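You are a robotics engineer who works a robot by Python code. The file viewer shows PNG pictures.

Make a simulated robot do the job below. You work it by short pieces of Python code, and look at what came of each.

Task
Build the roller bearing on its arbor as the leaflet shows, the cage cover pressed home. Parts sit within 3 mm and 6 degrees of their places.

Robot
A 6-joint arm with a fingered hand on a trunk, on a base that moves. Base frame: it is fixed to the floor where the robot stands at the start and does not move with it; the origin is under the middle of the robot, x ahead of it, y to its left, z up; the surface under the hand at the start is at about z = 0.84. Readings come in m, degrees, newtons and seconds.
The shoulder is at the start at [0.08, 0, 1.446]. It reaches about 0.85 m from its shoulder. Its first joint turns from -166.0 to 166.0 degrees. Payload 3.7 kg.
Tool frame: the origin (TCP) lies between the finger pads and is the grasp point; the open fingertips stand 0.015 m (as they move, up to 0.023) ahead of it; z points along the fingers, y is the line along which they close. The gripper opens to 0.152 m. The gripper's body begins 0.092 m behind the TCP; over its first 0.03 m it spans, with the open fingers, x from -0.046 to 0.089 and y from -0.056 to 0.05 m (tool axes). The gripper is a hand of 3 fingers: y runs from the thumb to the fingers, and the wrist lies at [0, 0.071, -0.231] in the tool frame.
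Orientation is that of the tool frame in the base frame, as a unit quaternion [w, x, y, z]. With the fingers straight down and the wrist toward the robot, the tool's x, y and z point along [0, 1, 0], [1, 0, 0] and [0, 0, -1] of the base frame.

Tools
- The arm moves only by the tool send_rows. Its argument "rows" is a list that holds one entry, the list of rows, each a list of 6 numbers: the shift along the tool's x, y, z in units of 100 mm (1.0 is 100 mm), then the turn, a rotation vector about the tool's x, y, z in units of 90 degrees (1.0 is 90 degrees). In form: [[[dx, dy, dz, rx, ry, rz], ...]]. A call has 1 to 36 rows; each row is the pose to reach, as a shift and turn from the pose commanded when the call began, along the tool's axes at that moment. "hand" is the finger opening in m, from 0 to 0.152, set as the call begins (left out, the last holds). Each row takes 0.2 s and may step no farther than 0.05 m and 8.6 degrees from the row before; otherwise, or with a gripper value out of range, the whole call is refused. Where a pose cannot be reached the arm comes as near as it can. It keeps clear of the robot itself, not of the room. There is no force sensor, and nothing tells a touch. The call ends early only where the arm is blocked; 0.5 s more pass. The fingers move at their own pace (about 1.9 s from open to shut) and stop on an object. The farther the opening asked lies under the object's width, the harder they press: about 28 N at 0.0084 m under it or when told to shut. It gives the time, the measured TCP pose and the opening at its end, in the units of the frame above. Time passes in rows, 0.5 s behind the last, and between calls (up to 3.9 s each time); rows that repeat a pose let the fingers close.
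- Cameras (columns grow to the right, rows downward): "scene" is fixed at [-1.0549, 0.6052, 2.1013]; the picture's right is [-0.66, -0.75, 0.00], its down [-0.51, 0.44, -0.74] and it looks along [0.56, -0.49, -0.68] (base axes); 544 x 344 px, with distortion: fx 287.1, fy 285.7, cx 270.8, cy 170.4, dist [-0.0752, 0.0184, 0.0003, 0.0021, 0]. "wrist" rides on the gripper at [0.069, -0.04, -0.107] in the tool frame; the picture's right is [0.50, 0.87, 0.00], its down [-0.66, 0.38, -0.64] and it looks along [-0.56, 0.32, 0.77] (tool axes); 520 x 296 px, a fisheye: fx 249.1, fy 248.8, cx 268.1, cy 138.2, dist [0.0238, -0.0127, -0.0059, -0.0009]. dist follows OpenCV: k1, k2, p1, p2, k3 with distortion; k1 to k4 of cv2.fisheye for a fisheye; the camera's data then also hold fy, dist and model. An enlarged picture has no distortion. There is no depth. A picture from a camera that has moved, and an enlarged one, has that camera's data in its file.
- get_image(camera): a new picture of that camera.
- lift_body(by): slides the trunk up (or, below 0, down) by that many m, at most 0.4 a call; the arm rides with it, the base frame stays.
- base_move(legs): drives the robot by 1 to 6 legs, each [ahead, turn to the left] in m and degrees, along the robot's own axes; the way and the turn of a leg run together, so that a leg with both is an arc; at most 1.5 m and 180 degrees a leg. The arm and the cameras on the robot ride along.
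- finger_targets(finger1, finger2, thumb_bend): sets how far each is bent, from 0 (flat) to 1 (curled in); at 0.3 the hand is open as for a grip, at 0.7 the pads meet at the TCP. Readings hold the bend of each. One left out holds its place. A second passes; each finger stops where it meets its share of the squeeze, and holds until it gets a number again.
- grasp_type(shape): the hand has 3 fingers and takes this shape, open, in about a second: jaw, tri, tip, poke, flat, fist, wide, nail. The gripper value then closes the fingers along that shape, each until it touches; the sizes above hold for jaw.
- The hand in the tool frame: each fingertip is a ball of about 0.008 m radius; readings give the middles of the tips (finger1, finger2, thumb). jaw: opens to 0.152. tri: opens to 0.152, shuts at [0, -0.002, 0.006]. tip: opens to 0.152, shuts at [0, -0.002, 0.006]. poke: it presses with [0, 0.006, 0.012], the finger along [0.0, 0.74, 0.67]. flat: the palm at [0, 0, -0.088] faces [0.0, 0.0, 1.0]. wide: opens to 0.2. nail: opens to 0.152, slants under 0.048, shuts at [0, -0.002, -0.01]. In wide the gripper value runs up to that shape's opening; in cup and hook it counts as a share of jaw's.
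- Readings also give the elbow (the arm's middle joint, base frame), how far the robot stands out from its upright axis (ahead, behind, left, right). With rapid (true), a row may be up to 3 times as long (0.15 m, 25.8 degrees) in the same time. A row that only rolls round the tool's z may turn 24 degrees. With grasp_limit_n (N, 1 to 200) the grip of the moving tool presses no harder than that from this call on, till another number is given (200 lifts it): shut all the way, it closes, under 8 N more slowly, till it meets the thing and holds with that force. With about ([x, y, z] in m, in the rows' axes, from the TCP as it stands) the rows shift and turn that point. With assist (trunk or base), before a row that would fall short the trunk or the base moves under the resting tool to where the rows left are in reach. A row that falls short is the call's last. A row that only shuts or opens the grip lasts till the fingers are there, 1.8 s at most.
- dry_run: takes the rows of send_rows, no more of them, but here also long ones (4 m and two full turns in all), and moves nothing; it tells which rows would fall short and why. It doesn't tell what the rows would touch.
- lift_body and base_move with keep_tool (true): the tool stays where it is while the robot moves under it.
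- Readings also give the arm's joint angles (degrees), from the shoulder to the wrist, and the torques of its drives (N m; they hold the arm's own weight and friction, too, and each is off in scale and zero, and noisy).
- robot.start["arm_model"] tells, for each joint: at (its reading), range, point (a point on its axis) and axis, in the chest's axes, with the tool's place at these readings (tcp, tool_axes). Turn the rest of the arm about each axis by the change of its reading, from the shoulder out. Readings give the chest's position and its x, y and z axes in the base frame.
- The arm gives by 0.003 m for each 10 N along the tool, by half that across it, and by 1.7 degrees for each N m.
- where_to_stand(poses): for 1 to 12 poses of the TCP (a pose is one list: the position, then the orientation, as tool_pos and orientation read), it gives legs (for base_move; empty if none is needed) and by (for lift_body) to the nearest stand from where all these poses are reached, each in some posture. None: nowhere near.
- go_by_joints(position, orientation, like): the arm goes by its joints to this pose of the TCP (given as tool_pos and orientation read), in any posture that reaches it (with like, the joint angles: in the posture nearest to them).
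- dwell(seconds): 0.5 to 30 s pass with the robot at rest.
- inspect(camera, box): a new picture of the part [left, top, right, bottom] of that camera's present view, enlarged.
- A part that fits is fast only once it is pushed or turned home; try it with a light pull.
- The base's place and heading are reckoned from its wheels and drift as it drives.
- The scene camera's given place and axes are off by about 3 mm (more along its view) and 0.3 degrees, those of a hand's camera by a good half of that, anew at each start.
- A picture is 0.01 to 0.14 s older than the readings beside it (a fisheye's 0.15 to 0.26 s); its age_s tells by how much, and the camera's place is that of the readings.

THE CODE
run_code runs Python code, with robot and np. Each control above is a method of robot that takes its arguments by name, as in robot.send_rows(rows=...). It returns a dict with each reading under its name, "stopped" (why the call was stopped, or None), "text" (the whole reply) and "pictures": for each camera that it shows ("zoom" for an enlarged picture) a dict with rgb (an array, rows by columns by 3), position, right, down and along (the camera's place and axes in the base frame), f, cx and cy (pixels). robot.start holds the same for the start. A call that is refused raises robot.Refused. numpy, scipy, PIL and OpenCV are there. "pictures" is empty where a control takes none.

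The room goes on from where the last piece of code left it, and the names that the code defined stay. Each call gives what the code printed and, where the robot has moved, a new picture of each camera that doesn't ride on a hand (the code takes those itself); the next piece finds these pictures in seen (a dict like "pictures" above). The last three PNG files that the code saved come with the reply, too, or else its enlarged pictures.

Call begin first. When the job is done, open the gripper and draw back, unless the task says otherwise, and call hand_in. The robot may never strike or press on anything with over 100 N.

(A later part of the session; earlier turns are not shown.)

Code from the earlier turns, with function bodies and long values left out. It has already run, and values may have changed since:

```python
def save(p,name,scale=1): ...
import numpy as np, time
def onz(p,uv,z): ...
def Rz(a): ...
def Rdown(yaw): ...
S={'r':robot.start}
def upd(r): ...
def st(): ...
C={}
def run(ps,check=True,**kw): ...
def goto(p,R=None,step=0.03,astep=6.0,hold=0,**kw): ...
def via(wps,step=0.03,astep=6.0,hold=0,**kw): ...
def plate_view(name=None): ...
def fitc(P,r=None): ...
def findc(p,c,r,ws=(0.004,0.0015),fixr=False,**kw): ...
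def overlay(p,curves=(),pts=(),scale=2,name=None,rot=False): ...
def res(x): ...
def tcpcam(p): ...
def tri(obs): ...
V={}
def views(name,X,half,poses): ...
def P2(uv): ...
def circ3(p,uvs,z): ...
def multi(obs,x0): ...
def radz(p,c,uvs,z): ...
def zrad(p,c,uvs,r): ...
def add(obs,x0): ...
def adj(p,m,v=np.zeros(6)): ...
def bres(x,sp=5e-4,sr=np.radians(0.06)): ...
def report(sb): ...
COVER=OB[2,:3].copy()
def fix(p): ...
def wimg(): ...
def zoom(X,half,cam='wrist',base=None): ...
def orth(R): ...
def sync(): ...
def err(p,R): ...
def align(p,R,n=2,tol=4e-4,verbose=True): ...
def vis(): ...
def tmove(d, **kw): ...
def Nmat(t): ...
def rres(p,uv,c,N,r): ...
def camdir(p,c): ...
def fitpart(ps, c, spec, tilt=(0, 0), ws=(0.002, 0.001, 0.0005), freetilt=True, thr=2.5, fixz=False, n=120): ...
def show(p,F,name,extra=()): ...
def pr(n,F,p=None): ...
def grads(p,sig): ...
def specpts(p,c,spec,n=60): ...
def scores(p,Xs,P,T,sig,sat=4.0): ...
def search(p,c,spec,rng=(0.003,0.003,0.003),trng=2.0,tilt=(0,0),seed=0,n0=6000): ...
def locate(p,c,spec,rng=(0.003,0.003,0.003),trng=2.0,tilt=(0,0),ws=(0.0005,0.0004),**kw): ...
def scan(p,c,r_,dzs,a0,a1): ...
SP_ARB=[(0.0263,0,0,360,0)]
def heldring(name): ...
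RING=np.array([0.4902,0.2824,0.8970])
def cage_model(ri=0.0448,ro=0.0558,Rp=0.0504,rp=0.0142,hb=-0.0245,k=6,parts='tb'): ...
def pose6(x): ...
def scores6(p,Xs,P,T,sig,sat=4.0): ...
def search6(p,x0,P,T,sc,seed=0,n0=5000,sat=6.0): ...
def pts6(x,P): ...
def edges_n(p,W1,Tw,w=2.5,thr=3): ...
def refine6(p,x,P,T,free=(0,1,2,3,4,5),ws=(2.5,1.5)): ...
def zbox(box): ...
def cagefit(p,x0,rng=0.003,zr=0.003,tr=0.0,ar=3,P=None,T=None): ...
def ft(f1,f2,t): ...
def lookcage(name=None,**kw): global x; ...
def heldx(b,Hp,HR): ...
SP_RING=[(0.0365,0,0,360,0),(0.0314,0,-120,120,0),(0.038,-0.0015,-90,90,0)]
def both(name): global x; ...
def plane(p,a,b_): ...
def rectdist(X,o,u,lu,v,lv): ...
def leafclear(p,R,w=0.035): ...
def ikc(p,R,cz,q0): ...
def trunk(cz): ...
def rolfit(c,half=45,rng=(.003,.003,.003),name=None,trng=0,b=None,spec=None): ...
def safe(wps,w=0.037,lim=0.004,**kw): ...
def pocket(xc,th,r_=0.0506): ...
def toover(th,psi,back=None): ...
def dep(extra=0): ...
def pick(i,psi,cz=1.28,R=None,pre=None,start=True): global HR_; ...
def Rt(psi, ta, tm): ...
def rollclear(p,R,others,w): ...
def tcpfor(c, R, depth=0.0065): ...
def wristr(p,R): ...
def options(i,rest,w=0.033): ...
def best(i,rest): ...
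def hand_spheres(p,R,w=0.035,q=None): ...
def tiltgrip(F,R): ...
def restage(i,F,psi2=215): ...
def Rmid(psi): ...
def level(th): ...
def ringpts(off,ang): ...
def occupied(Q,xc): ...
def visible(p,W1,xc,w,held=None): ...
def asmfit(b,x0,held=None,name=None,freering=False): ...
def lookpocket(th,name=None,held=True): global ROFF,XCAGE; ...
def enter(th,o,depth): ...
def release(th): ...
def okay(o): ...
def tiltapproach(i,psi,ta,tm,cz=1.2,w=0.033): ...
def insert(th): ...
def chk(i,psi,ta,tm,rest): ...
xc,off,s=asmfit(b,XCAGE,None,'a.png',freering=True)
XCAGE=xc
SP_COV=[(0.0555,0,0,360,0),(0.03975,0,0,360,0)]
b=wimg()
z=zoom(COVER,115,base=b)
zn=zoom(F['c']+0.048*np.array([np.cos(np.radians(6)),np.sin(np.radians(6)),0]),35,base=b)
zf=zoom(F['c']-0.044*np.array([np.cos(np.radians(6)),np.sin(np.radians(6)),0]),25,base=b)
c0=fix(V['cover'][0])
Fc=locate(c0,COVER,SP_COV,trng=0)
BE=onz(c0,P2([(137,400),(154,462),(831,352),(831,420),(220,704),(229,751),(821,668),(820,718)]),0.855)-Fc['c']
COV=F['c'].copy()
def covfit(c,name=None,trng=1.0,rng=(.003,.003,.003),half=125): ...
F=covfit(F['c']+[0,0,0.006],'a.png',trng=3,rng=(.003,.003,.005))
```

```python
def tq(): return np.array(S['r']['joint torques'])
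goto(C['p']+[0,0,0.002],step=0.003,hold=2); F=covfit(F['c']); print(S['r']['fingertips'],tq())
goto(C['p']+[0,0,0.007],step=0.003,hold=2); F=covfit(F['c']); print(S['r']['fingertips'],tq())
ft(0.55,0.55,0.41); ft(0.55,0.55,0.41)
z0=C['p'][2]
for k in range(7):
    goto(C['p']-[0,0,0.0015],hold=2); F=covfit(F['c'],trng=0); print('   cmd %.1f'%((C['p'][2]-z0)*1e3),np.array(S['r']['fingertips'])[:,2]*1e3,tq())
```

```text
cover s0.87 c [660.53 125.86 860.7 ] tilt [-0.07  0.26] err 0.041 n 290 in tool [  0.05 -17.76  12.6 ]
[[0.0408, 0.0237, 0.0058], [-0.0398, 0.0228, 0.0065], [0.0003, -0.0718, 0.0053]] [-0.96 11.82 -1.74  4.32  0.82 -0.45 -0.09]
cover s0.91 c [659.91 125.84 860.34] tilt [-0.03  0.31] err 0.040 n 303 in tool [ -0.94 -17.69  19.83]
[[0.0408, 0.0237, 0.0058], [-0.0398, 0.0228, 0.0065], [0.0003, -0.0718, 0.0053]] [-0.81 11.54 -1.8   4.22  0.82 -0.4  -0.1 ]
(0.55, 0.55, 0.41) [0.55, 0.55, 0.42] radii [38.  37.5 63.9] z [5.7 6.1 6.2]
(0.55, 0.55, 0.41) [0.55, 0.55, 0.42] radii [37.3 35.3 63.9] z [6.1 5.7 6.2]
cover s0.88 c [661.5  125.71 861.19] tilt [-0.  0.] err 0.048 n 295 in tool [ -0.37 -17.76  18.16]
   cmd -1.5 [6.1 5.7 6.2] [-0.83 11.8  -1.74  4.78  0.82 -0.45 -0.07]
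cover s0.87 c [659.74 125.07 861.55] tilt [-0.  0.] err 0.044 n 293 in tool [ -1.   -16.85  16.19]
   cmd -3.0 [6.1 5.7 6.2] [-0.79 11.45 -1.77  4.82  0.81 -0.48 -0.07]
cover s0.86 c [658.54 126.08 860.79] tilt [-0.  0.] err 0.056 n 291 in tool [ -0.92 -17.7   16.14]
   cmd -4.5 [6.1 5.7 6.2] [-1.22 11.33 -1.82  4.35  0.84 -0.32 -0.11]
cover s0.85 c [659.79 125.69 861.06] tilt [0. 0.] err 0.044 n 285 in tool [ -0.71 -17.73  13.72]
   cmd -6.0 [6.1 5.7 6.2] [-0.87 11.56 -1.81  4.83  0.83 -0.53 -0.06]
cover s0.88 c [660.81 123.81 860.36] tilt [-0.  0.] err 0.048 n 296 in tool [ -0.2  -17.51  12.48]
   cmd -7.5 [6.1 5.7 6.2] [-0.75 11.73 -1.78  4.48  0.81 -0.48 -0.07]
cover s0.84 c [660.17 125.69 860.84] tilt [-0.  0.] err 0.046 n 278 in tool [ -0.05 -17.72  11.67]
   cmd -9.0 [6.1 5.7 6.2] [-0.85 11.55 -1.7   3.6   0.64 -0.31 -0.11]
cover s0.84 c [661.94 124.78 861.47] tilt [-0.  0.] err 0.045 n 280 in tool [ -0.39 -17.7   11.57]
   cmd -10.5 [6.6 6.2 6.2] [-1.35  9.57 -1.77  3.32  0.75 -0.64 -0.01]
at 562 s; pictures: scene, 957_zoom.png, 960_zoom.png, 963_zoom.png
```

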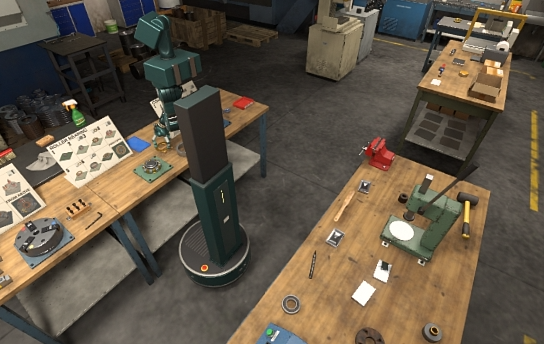

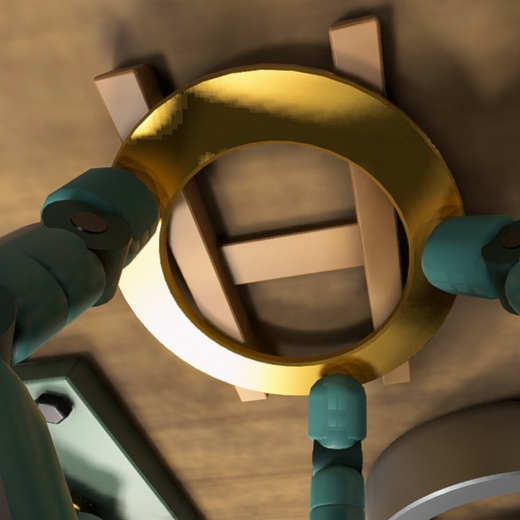

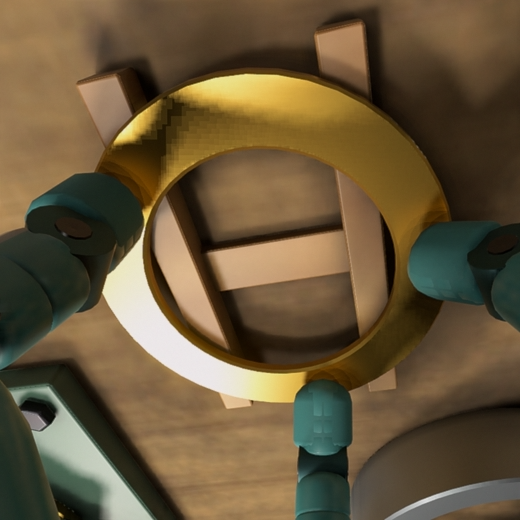

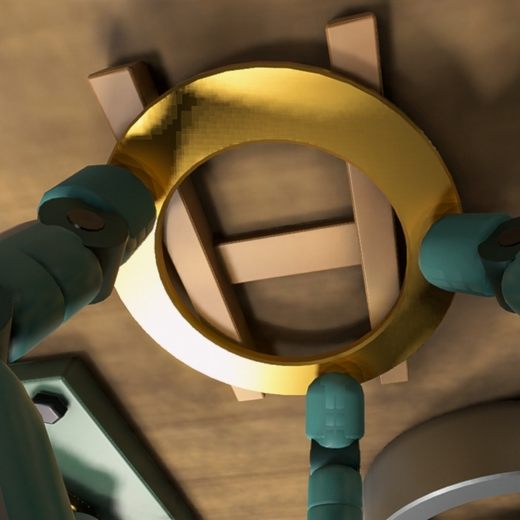

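```python
goto(C['p']+[0,0,0.008],step=0.003,hold=2,grasp_limit_n=20)
ft(0.40,0.40,0.24); ft(0.40,0.40,0.24); ft(0.40,0.40,0.24)
F=covfit(F['c']); tmove(F['t']-[0,-0.019,0.004],step=0.005,hold=3)
F=covfit(F['c']); tmove(F['t']-[0,-0.019,-0.0018],step=0.002,hold=3)
F=covfit(F['c']); print(tq())
ft(0.43,0.43,0.30); F=covfit(F['c'])
ft(0.455,0.455,0.33); F=covfit(F['c'],rng=(.005,.005,.003))
ft(0.50,0.50,0.38); F=covfit(F['c'],'b.png',rng=(.004,.004,.003),trng=3)
goto(C['p']+[0,0,0.005],step=0.002,hold=3)
F=covfit(F['c']+[0,0,0.003],'a.png',trng=3,rng=(.003,.003,.005)); print(S['r']['fingertips'])
```

```text
(0.4, 0.4, 0.24) [0.4, 0.4, 0.33] radii [64.7 64.1 83.8] z [5.6 6.9 5.9]
(0.4, 0.4, 0.24) [0.4, 0.4, 0.31] radii [66.2 64.1 92.8] z [6.  6.9 1.5]
(0.4, 0.4, 0.24) [0.4, 0.4, 0.31] radii [66.2 64.1 92.8] z [6.  6.9 1.5]
cover s0.94 c [659.71 125.78 861.52] tilt [-0.01  0.19] err 0.042 n 320 in tool [ -0.34 -18.    16.82]
cover s0.96 c [660.33 126.11 860.04] tilt [0.07 0.34] err 0.046 n 331 in tool [  0.06 -18.38   4.94]
cover s0.95 c [659.84 125.61 861.2 ] tilt [-0.03  0.43] err 0.044 n 333 in tool [ -0.27 -20.19  -2.17]
[-1.05 11.41 -1.71  4.48  0.8  -0.53 -0.07]
(0.43, 0.43, 0.3) [0.43, 0.43, 0.31] radii [60.1 59.9 86.4] z [5.8 6.9 5.8]
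cover s0.95 c [659.86 125.58 861.2 ] tilt [-0.07  0.39] err 0.040 n 330 in tool [ -0.12 -20.23  -2.15]
(0.455, 0.455, 0.33) [0.45, 0.45, 0.34] radii [56.6 56.6 82.6] z [5.5 6.7 5.8]
cover s0.91 c [658.39 122.64 861.17] tilt [-0.22  0.31] err 0.041 n 312 in tool [ -0.26 -16.91  -2.12]
(0.5, 0.5, 0.38) [0.47, 0.46, 0.37] radii [51.3 53.3 77.2] z [6.1 6.5 6.3]
cover s0.90 c [657.88 120.76 861.89] tilt [0.05 0.25] err 0.040 n 307 in tool [  0.09 -15.03  -2.56]
cover s0.87 c [658.36 120.84 863.83] tilt [-0.5   1.29] err 0.041 n 292 in tool [  0.07 -15.34  -1.55]
[[0.0445, 0.0256, 0.0061], [-0.0459, 0.027, 0.0065], [-0.0002, -0.0772, 0.0063]]
at 574 s; pictures: scene, b.png, a.png
```

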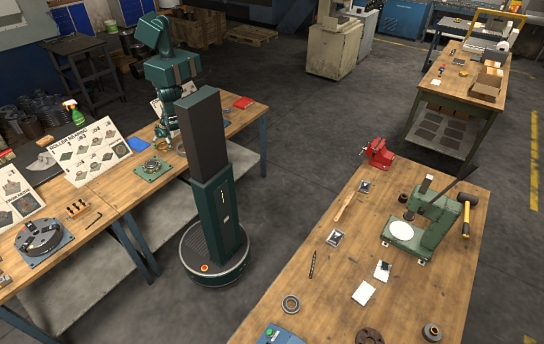

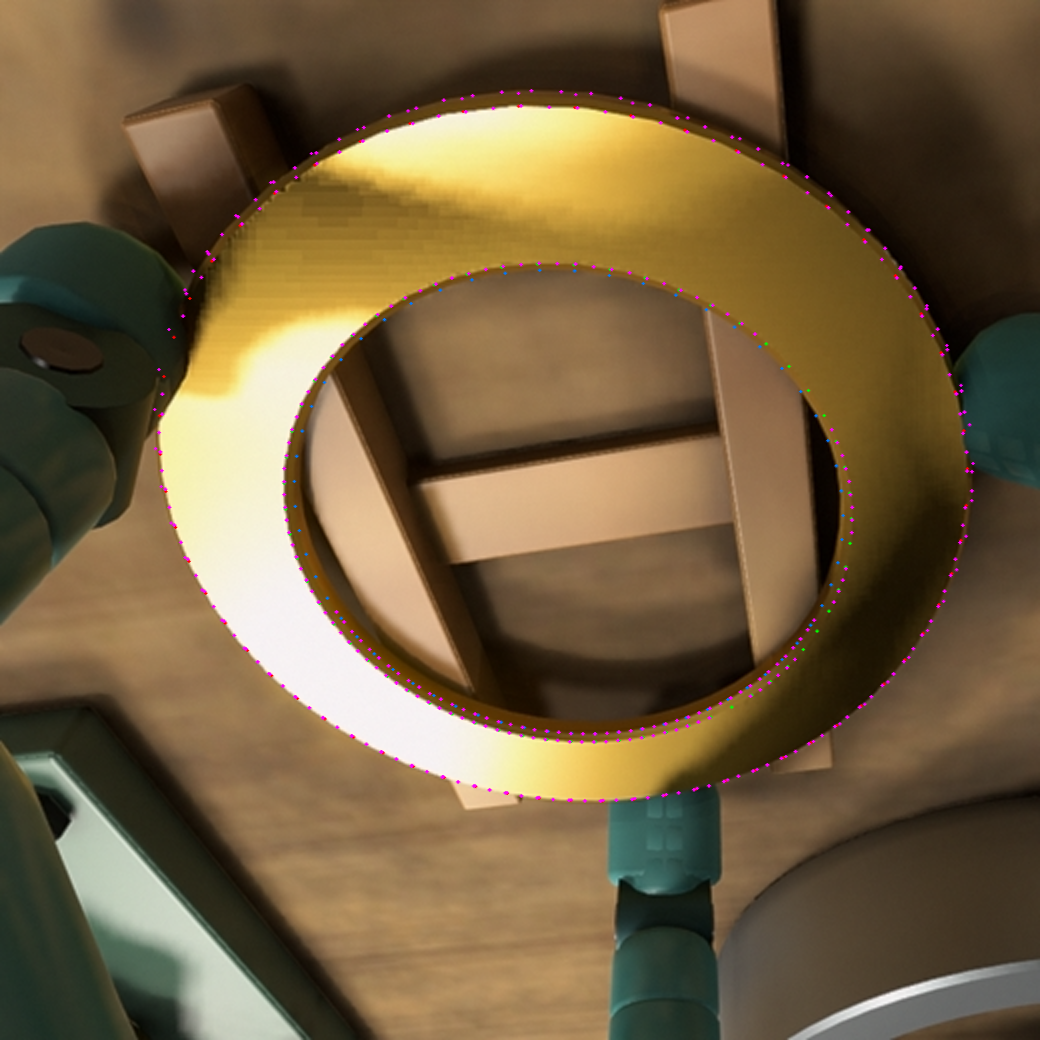

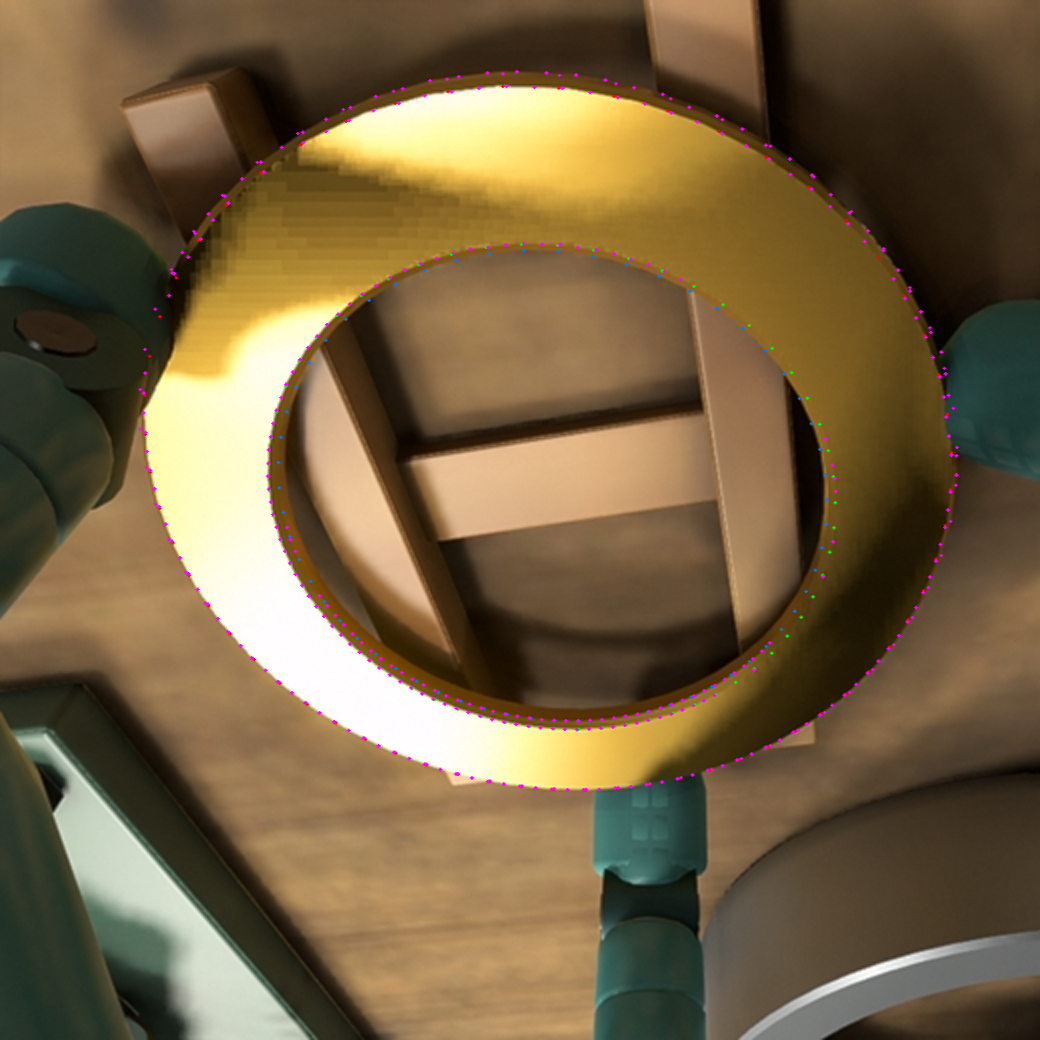

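```python
goto(C['p']+[0,0,0.002],step=0.002,hold=2)
for k in range(3):
    F=covfit(F['c'],trng=3); print(S['r']['fingertips']); upd(robot.dwell(seconds=2.5))
F=covfit(F['c'],'a.png',trng=3)
```

```text
cover s0.86 c [657.33 121.73 865.63] tilt [-0.57  1.23] err 0.042 n 294 in tool [  0.09 -15.34  -1.58]
[[0.0445, 0.0256, 0.0061], [-0.0459, 0.027, 0.0065], [-0.0002, -0.0772, 0.0063]]
cover s0.87 c [657.84 121.53 865.89] tilt [-0.56  1.3 ] err 0.044 n 299 in tool [  0.07 -15.35  -1.55]
[[0.0445, 0.0256, 0.0061], [-0.0459, 0.027, 0.0065], [-0.0002, -0.0772, 0.0063]]
cover s0.87 c [657.85 121.53 865.88] tilt [-0.56  1.26] err 0.041 n 288 in tool [  0.08 -15.35  -1.54]
[[0.0445, 0.0256, 0.0061], [-0.0459, 0.027, 0.0065], [-0.0002, -0.0772, 0.0063]]
cover s0.87 c [657.85 121.55 865.88] tilt [-0.64  1.28] err 0.041 n 289 in tool [  0.06 -15.37  -1.54]
at 582 s; pictures: scene, a.png
```

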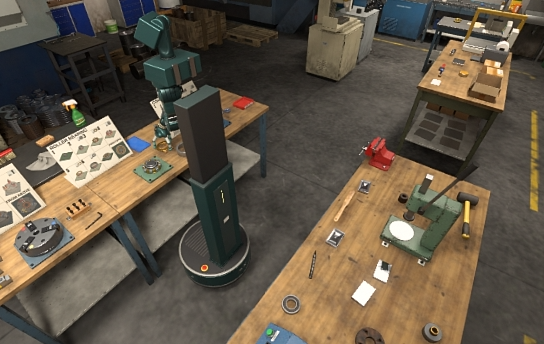

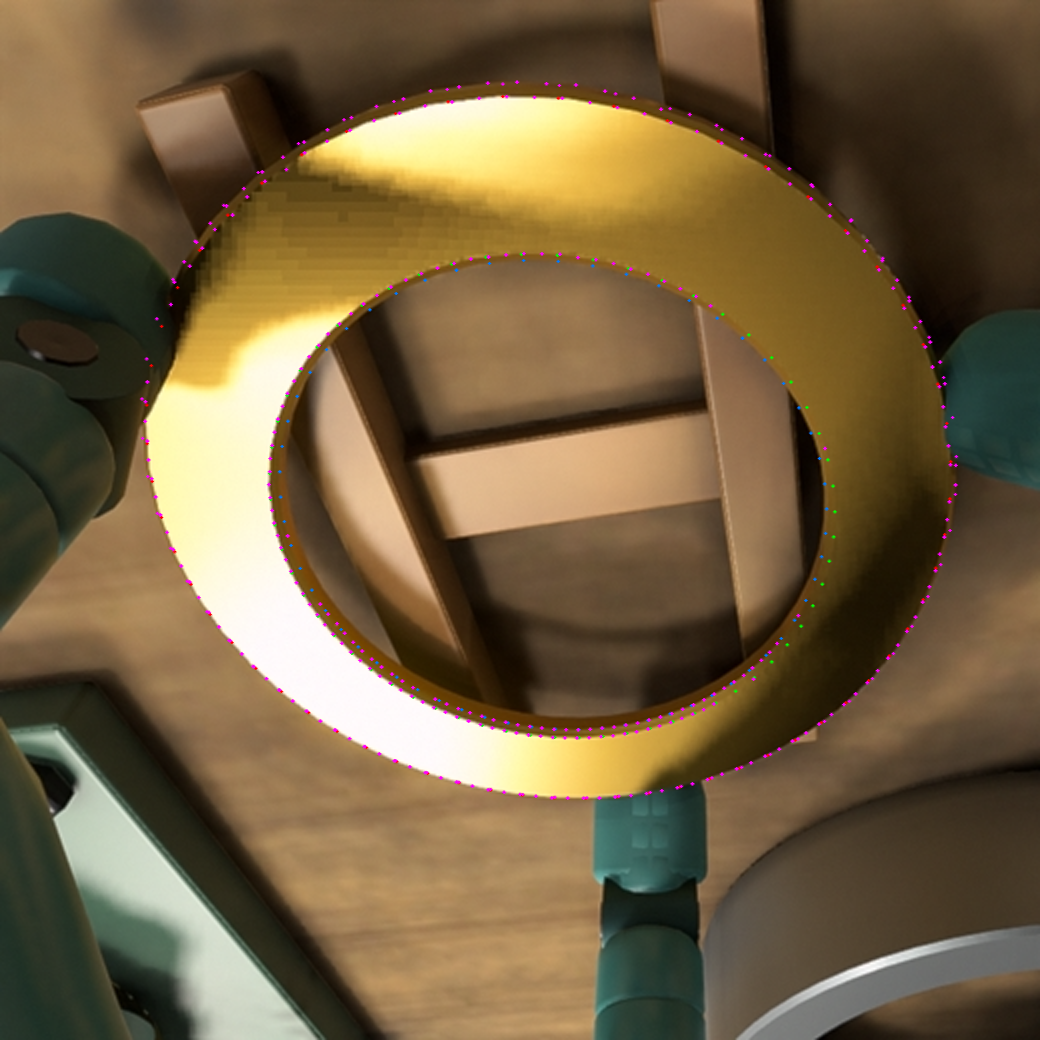

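```python
ft(0.52,0.52,0.38); F=covfit(F['c'],trng=3)
p0=C['p'].copy()
run([(p0+[0,0,0.012],C['R']),(p0+[0,0,0.001],C['R']),(p0+[0,0,0.012],C['R']),(p0+[0,0,0.002],C['R']),(p0+[0,0,0.002],C['R'])])
F=covfit(F['c']+[0,0,0.002],'a.png',trng=3); print(S['r']['fingertips'])
```

```text
(0.52, 0.52, 0.38) [0.47, 0.46, 0.39] radii [52.8 53.6 77.1] z [5.9 7.  4.2]
cover s0.89 c [657.87 121.53 866.84] tilt [0.83 0.45] err 0.042 n 307 in tool [  0.1  -15.36  -2.5 ]
cover s0.89 c [658.45 120.35 871.56] tilt [0.66 0.55] err 0.044 n 306 in tool [  0.1  -14.98  -2.24]
[[0.0458, 0.0262, 0.0059], [-0.0461, 0.0273, 0.007], [0.0004, -0.0771, 0.0042]]
at 584 s; pictures: scene, a.png
```

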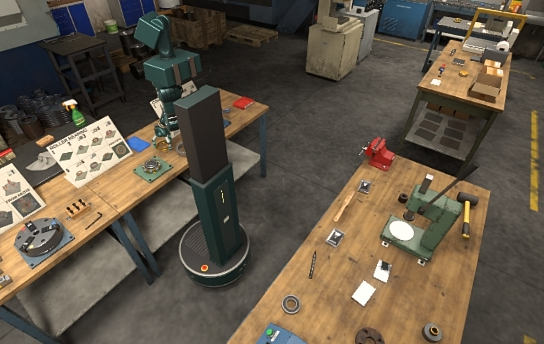

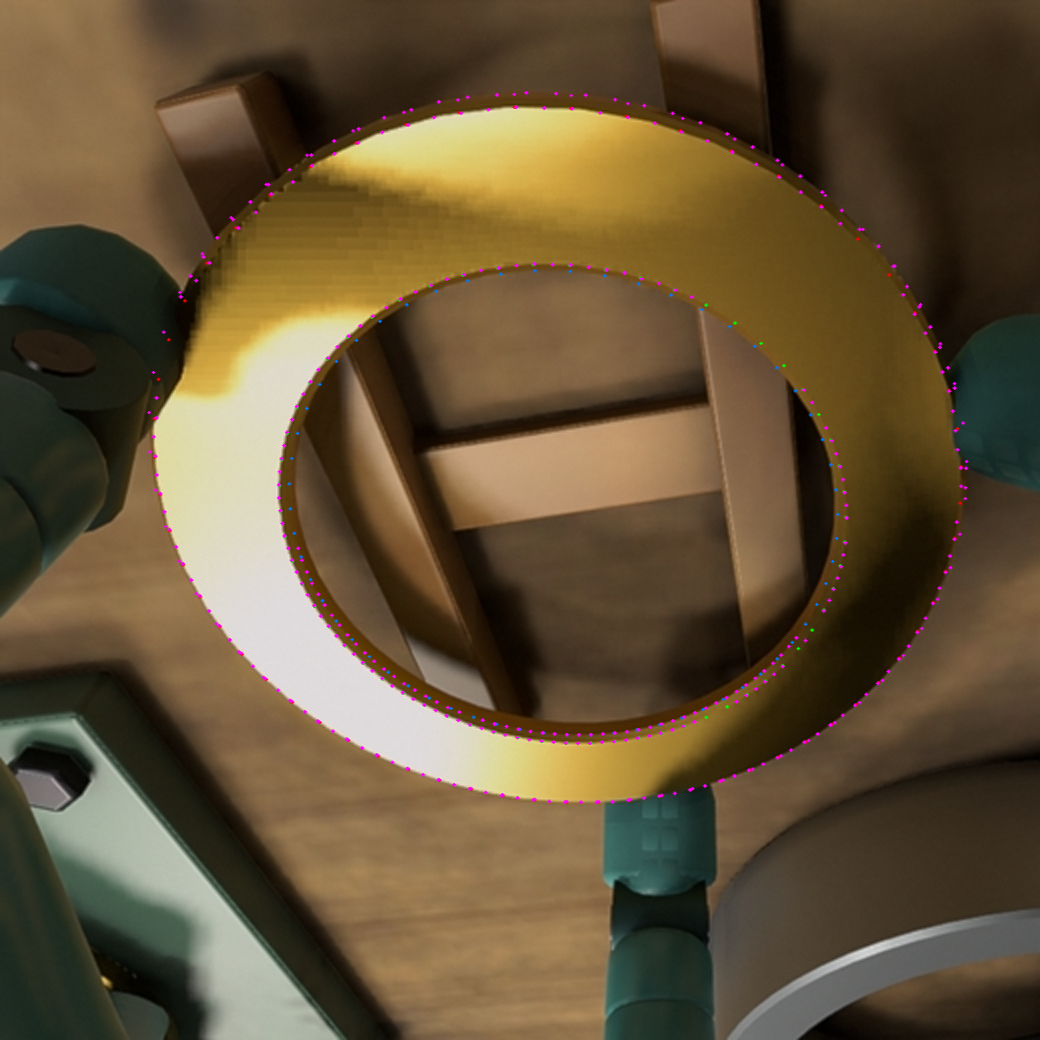

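```python
HV=F['t'].copy()
goto(C['p']+[0,0,0.065],step=0.008)
Rn=Rz(np.degrees(XCAGE[5])%45+22.5+225-244)@C['R']; print(np.degrees(XCAGE[5])%45+22.5+225)
Rn=Nmat(Rz(17)[:2,:2]@F['tilt']).T@Rn
goto(np.r_[RING[:2],0.928]-Rn@HV,Rn,step=0.012,hold=3); st()
SP_RING2=[(0.0365,0,60,300,0),(0.0314,0,60,120,0),(0.0314,0,240,300,0)]
def covring(name=None):
    b=wimg(); g=b['tp']+b['tR']@HV; F=covfit(g,trng=2.5); z=F['z']
    G=locate(z,RING,SP_RING2,trng=0,rng=(.003,.003,.002)); pr('ring s%.2f'%G['score'],G)
    d=F['c']-G['c']; print('   cover top - ring top',(d*1e3).round(2))
    if name: overlay(z,F['curves'][:2]+G['curves'][:2],name=name)
    return F,G,d
F,G,d=covring('a.png'); save(wimg(),'b.png',2)
```

```text
261.29840905942837
t 590.8 p [0.4885 0.2669 0.9253] yaw -98.5 z-axis [ 0.0112 -0.0109 -0.9999] open 0.0971 q [5.5, -3.5, 0.0, 106.5, 37.1, -88.4, 111.5] stopped None
cover s0.90 c [489.87 279.91 926.68] tilt [-0.1   0.32] err 0.046 n 306 in tool [  0.04 -14.8   -2.03]
ring s0.83 c [489.63 282.64 896.19] tilt [0. 0.] err 0.066 n 101
   cover top - ring top [ 0.25 -2.73 30.49]
at 591 s; pictures: scene, a.png, b.png
```

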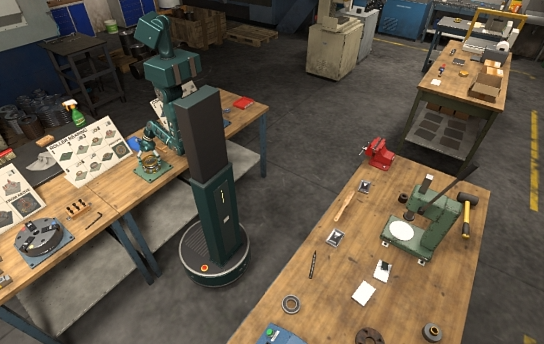

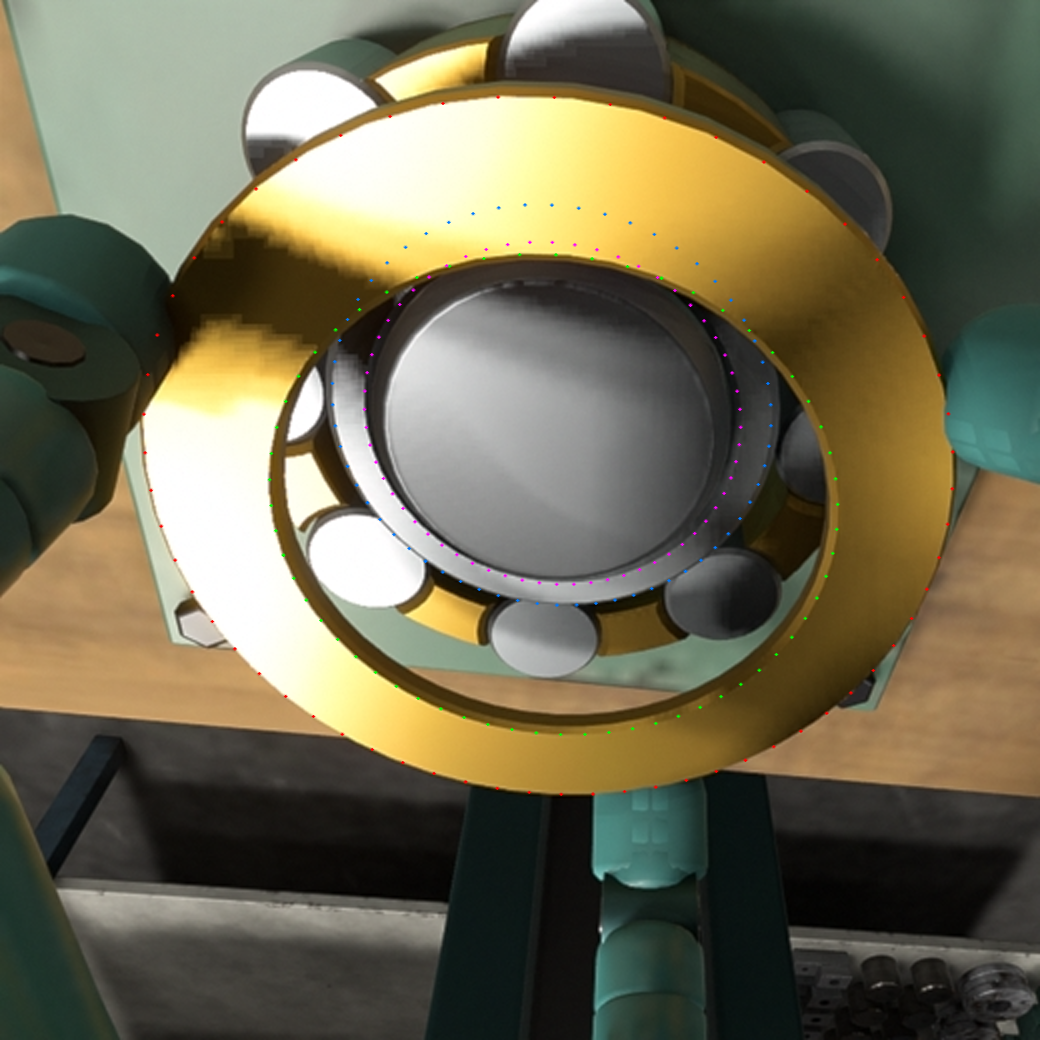

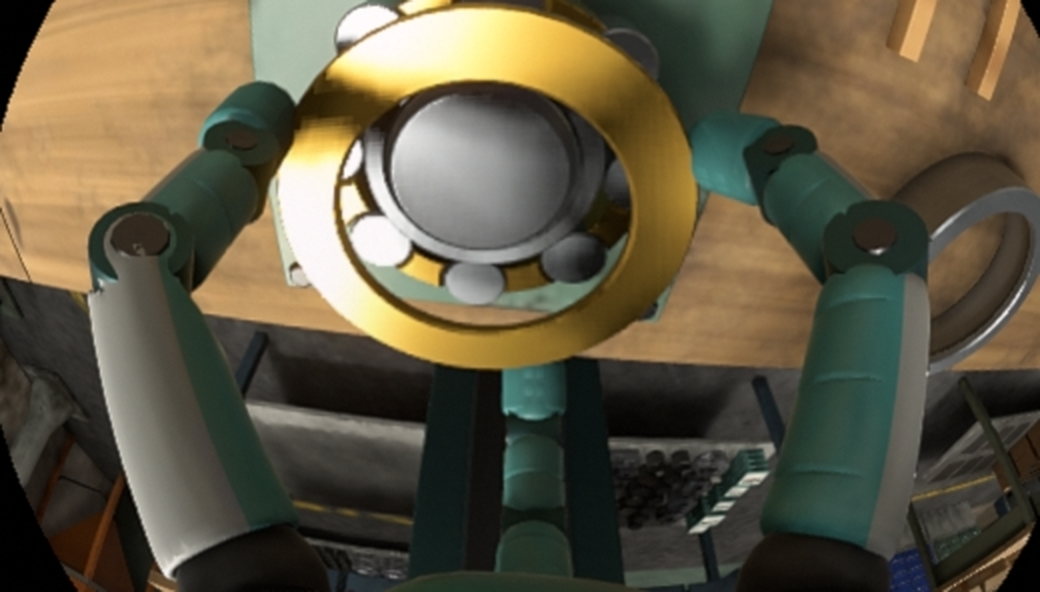

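```python
import inspect as _ins
st()
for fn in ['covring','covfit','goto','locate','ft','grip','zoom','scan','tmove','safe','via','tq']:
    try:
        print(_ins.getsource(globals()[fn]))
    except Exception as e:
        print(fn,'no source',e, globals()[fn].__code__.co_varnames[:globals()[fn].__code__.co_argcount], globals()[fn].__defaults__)
print(SP_COV,SP_RING,SP_RING2,SP_ARB)
print(F,G,d)
```

```text
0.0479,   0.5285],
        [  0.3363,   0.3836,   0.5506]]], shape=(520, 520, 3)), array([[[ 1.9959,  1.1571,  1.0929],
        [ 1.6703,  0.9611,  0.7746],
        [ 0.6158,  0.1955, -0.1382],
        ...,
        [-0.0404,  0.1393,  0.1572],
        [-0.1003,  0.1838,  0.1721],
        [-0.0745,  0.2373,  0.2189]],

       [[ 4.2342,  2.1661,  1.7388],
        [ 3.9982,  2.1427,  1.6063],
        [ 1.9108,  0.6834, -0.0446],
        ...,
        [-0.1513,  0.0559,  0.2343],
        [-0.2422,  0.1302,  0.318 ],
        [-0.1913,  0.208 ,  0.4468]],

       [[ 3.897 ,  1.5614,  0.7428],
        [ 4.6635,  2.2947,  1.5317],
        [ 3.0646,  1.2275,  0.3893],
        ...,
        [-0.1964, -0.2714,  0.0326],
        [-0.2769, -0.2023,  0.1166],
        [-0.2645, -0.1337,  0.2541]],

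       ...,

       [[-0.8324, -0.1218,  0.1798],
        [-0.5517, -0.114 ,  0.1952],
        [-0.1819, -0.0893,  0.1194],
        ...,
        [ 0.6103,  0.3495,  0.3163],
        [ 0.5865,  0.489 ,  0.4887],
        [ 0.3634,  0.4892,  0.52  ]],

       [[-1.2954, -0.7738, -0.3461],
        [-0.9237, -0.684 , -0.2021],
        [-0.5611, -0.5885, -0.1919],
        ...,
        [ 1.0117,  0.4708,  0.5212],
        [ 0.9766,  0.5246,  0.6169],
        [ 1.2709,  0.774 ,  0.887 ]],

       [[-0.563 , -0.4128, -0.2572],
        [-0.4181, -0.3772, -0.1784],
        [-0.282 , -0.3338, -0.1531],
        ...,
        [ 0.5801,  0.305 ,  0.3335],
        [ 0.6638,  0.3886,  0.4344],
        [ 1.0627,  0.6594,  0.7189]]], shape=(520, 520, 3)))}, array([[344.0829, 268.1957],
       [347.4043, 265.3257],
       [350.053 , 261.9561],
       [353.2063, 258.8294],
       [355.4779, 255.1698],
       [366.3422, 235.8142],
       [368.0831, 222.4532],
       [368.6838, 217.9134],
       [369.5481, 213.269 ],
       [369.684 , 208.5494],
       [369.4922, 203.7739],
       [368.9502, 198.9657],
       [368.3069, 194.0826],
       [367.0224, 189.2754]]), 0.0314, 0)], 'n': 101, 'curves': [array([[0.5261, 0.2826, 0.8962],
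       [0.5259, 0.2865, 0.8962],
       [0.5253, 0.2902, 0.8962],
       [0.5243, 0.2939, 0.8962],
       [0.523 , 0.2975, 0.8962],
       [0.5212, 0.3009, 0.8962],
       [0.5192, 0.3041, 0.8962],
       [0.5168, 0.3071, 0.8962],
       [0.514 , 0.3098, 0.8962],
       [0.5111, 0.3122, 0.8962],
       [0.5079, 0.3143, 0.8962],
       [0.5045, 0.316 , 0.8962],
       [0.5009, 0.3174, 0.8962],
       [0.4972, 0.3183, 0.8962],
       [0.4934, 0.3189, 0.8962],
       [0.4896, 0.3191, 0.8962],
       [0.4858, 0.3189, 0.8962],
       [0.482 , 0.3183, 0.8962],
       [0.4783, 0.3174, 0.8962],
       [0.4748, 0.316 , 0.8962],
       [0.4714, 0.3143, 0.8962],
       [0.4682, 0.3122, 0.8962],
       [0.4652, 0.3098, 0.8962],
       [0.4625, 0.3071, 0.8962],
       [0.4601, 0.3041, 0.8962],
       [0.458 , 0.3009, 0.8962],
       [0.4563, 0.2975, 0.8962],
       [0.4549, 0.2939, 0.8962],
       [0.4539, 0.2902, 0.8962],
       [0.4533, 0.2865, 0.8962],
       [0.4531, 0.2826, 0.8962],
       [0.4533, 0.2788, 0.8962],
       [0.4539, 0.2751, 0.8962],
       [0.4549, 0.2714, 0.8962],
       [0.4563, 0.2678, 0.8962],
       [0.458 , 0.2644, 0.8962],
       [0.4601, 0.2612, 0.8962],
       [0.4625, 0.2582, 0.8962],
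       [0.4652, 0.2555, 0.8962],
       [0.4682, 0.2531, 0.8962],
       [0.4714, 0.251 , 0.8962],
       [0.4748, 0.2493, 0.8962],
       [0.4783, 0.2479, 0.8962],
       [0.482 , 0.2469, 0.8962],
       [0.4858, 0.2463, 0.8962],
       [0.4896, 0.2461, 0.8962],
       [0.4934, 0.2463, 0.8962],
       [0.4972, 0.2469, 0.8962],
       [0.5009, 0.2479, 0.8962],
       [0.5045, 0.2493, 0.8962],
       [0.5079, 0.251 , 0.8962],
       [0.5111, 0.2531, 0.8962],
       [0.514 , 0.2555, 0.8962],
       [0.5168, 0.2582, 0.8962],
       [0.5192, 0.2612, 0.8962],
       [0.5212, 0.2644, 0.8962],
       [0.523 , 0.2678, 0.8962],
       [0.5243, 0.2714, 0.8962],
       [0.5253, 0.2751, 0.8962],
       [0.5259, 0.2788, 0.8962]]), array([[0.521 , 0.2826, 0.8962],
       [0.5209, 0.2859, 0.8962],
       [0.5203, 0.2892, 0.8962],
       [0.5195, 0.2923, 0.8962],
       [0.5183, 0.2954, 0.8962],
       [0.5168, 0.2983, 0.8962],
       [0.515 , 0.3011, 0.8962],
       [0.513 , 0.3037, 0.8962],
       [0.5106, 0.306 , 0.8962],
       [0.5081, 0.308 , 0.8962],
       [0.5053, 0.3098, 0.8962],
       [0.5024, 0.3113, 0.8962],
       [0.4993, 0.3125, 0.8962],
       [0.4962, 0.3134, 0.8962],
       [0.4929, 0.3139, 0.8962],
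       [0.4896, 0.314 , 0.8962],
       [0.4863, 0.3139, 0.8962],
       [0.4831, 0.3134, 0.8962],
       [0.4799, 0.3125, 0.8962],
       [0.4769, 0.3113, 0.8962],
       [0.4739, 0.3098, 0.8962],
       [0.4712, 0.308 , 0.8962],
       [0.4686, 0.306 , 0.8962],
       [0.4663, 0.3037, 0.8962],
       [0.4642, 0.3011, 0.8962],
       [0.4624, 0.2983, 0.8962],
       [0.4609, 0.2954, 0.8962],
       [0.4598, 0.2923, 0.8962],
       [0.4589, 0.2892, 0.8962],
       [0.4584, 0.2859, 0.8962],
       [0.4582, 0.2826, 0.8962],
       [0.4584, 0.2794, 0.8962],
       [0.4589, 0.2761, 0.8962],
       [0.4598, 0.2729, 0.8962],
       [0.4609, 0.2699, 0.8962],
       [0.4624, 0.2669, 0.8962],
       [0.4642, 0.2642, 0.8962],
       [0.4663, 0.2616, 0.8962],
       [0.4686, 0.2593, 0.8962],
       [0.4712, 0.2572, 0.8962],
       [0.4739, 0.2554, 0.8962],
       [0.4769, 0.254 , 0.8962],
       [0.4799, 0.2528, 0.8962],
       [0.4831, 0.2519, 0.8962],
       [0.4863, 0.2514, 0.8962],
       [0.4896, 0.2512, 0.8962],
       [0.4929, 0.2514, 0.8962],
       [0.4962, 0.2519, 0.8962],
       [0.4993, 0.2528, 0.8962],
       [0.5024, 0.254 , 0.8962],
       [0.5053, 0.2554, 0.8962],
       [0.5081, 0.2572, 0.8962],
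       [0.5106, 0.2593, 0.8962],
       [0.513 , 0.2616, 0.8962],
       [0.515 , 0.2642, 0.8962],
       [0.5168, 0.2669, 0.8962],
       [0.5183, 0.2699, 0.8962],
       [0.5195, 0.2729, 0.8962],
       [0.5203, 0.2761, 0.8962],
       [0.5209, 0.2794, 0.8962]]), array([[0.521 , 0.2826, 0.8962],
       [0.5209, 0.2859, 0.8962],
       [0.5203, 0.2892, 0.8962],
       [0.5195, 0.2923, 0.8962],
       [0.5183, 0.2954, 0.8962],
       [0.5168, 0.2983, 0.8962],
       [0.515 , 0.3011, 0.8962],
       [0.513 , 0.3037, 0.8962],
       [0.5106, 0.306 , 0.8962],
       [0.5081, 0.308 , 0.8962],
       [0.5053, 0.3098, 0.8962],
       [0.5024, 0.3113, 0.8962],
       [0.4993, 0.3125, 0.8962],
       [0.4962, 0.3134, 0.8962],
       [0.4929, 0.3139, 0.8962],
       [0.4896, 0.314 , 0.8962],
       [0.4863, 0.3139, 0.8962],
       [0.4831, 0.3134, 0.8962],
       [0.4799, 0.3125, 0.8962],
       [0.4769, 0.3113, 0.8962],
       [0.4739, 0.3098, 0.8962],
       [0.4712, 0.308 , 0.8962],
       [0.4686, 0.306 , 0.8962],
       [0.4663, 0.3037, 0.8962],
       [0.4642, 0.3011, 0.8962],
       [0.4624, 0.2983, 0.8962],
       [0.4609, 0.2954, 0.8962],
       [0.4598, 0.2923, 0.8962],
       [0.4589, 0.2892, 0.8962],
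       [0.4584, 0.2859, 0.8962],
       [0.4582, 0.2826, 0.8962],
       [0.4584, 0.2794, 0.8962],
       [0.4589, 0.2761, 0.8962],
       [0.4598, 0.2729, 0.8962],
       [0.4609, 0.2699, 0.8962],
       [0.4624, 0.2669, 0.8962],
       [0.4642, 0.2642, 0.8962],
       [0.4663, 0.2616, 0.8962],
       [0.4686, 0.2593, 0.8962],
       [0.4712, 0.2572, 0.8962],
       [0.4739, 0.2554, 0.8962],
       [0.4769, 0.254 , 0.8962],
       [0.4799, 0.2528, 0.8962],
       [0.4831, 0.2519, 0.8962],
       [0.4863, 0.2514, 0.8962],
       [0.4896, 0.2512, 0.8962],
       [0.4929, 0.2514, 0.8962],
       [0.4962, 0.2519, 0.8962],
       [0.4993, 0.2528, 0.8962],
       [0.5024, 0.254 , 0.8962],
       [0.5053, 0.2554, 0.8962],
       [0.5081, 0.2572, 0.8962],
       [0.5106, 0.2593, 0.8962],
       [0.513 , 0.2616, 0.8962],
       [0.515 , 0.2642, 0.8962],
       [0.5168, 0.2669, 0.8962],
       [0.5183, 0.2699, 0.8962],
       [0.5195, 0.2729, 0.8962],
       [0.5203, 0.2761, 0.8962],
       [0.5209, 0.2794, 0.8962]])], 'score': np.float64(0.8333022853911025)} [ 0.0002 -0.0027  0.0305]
at 591 s; pictures: none, as the robot has not moved
```

```python
st()
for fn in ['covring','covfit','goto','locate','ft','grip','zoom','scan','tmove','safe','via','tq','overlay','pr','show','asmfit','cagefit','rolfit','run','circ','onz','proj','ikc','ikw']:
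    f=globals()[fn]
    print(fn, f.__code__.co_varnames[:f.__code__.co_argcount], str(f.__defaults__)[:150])
print(SP_COV,SP_RING,SP_RING2,SP_ARB,sep='\n')
print(F.keys(),G.keys(),d, C['p'] if isinstance(C,dict) else C)
F,G,d=covring('a.png')
print(d*1000)
```

```text
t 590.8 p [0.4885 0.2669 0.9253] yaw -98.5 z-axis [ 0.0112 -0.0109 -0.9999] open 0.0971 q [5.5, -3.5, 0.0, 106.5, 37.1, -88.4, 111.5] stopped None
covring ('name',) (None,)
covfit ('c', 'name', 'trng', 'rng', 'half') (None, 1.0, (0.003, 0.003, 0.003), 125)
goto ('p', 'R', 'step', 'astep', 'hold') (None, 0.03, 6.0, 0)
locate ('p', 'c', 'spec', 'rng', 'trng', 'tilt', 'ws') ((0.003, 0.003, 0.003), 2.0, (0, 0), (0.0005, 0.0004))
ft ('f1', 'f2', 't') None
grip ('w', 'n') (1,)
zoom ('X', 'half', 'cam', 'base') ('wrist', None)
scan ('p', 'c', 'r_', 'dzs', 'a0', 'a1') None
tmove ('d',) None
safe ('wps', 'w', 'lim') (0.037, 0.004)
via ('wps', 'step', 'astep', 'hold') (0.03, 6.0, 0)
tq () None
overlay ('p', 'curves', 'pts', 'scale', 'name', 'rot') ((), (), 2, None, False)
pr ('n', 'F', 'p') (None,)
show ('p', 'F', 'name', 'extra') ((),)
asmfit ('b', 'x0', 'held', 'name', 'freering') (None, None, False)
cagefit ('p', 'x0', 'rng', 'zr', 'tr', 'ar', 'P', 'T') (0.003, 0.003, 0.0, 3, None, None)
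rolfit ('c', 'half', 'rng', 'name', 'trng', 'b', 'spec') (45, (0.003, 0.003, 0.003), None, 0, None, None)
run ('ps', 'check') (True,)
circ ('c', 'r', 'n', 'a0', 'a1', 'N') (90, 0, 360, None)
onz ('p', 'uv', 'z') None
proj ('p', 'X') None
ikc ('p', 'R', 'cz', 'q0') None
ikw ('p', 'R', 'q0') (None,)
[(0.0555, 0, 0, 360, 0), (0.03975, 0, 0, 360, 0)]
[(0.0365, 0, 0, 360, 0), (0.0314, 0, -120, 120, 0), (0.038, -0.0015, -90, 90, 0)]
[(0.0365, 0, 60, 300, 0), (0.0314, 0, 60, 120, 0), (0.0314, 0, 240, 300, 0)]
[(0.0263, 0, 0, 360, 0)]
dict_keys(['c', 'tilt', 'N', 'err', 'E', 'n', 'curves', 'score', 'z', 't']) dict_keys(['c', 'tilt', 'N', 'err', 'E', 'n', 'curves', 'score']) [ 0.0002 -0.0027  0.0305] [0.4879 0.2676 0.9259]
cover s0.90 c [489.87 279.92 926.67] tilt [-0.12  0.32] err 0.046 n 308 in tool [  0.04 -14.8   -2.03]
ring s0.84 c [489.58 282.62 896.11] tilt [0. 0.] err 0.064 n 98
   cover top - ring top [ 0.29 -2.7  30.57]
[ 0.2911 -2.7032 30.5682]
at 591 s; pictures: a.png
```

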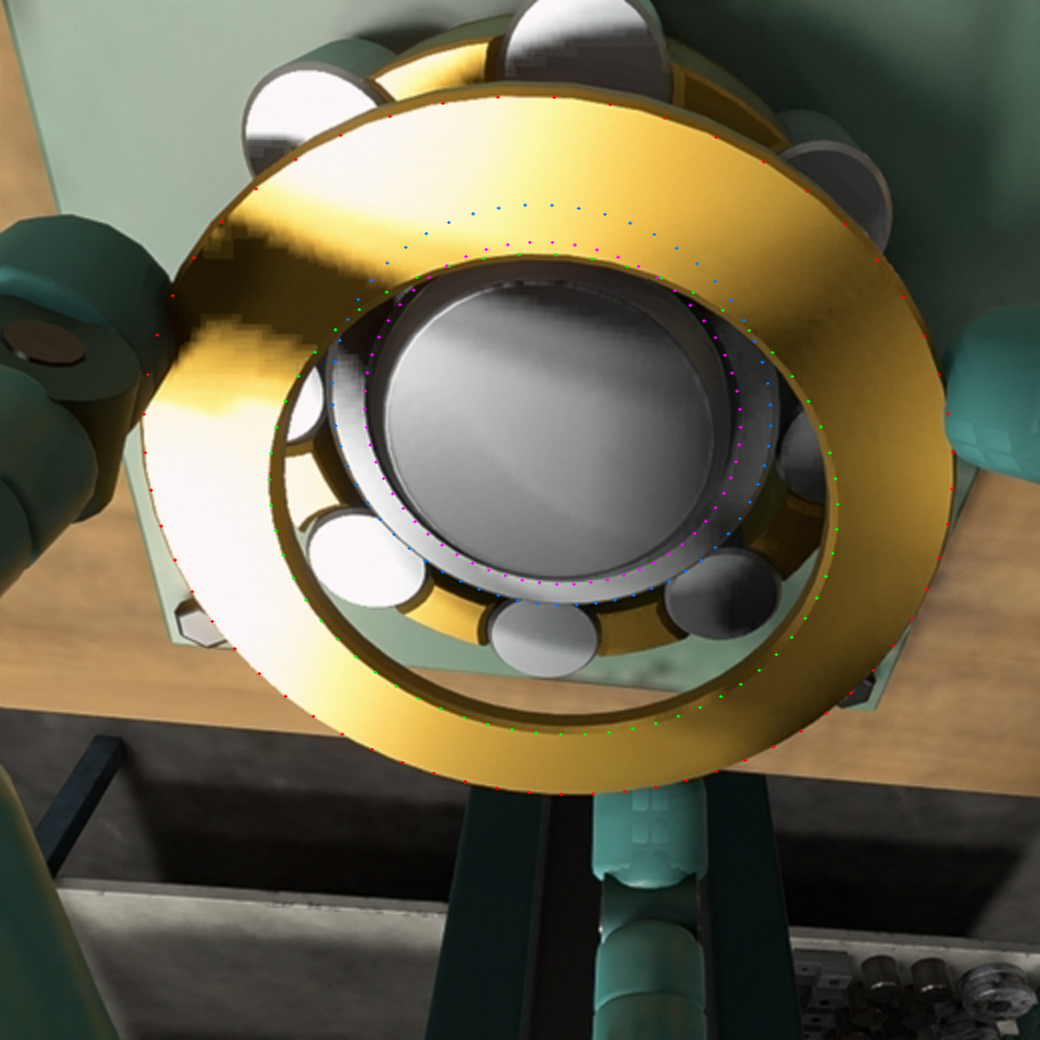

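```python
aim=np.array([-0.0003,-0.0003])
p=C['p'].copy(); p[:2]+=aim-d[:2]
goto(p,step=0.003,hold=1)
p[2]-=0.014
goto(p,step=0.004,hold=2)
st()
F,G,d=covring('a.png')
```

```text
t 592.6 p [0.4863 0.2681 0.9104] yaw -98.5 z-axis [ 0.0112 -0.0109 -0.9999] open 0.0971 q [5.1, -3.7, 0.0, 103.7, 37.1, -85.7, 110.0] stopped None
cover s0.91 c [490.46 282.24 912.97] tilt [-0.11  0.2 ] err 0.049 n 314 in tool [  0.04 -14.79  -2.04]
ring s0.95 c [491.42 283.06 896.4 ] tilt [-0.  0.] err 0.032 n 114
   cover top - ring top [-0.97 -0.82 16.56]
at 593 s; pictures: scene, a.png
```

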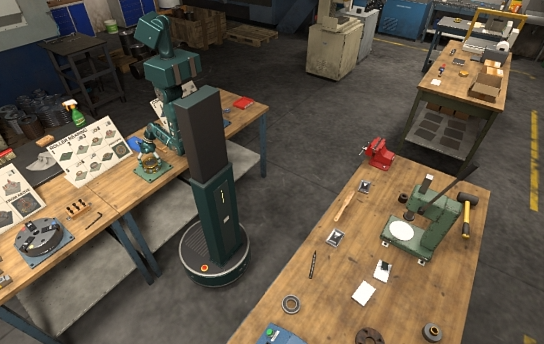

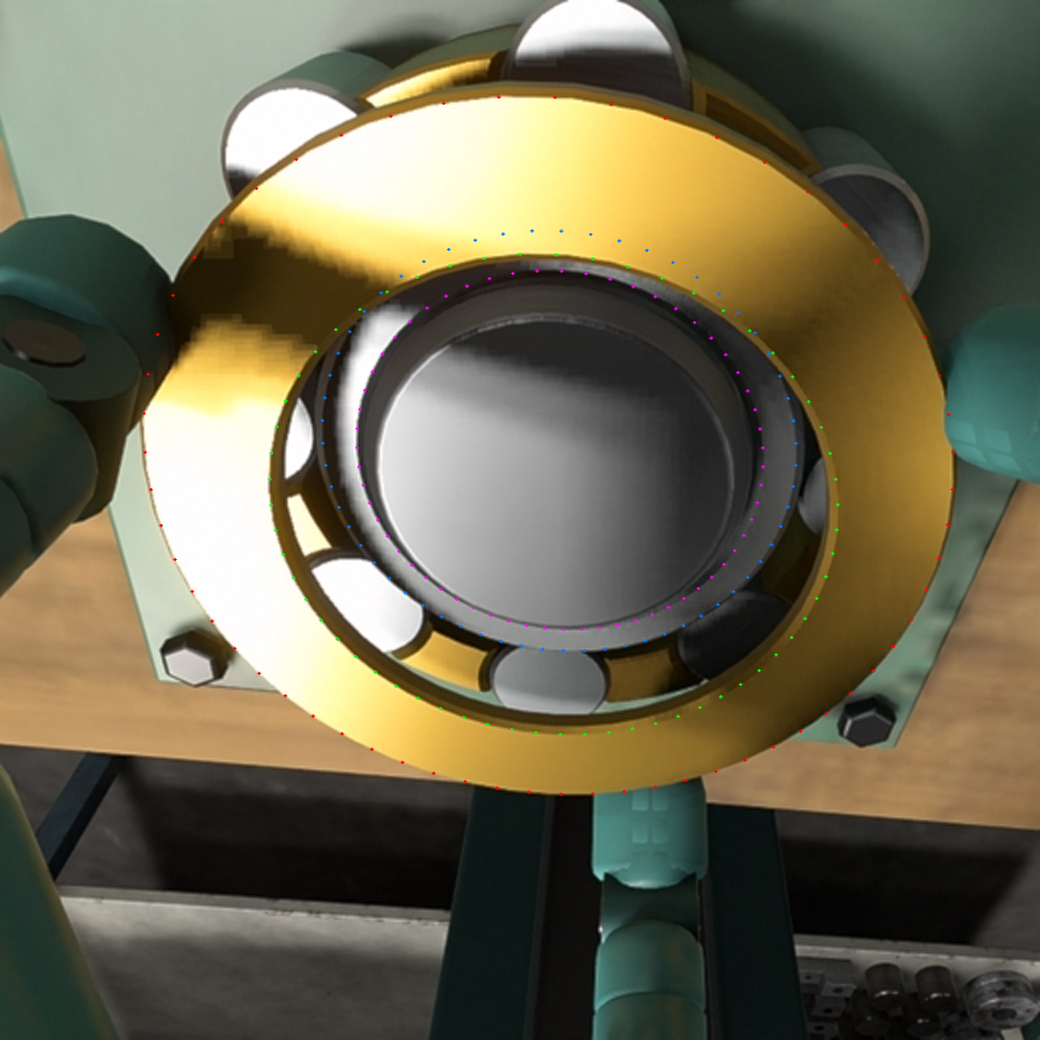

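```python
p=C['p'].copy(); p[:2]+=aim-d[:2]
p[2]-=0.0095
goto(p,step=0.003,hold=2)
st()
F,G,d=covring('a.png')
```

```text
t 593.9 p [0.4877 0.2684 0.9038] yaw -98.5 z-axis [ 0.0112 -0.0109 -0.9999] open 0.0971 q [4.9, -3.7, 0.0, 101.8, 37.1, -84.2, 109.0] stopped None
cover s0.90 c [489.86 283.69 906.  ] tilt [-0.26  0.14] err 0.051 n 302 in tool [  0.05 -14.79  -2.05]
ring s0.96 c [490.37 283.9  898.  ] tilt [-0.  0.] err 0.038 n 117
   cover top - ring top [-0.51 -0.21  8.  ]
at 594 s; pictures: scene, a.png
```

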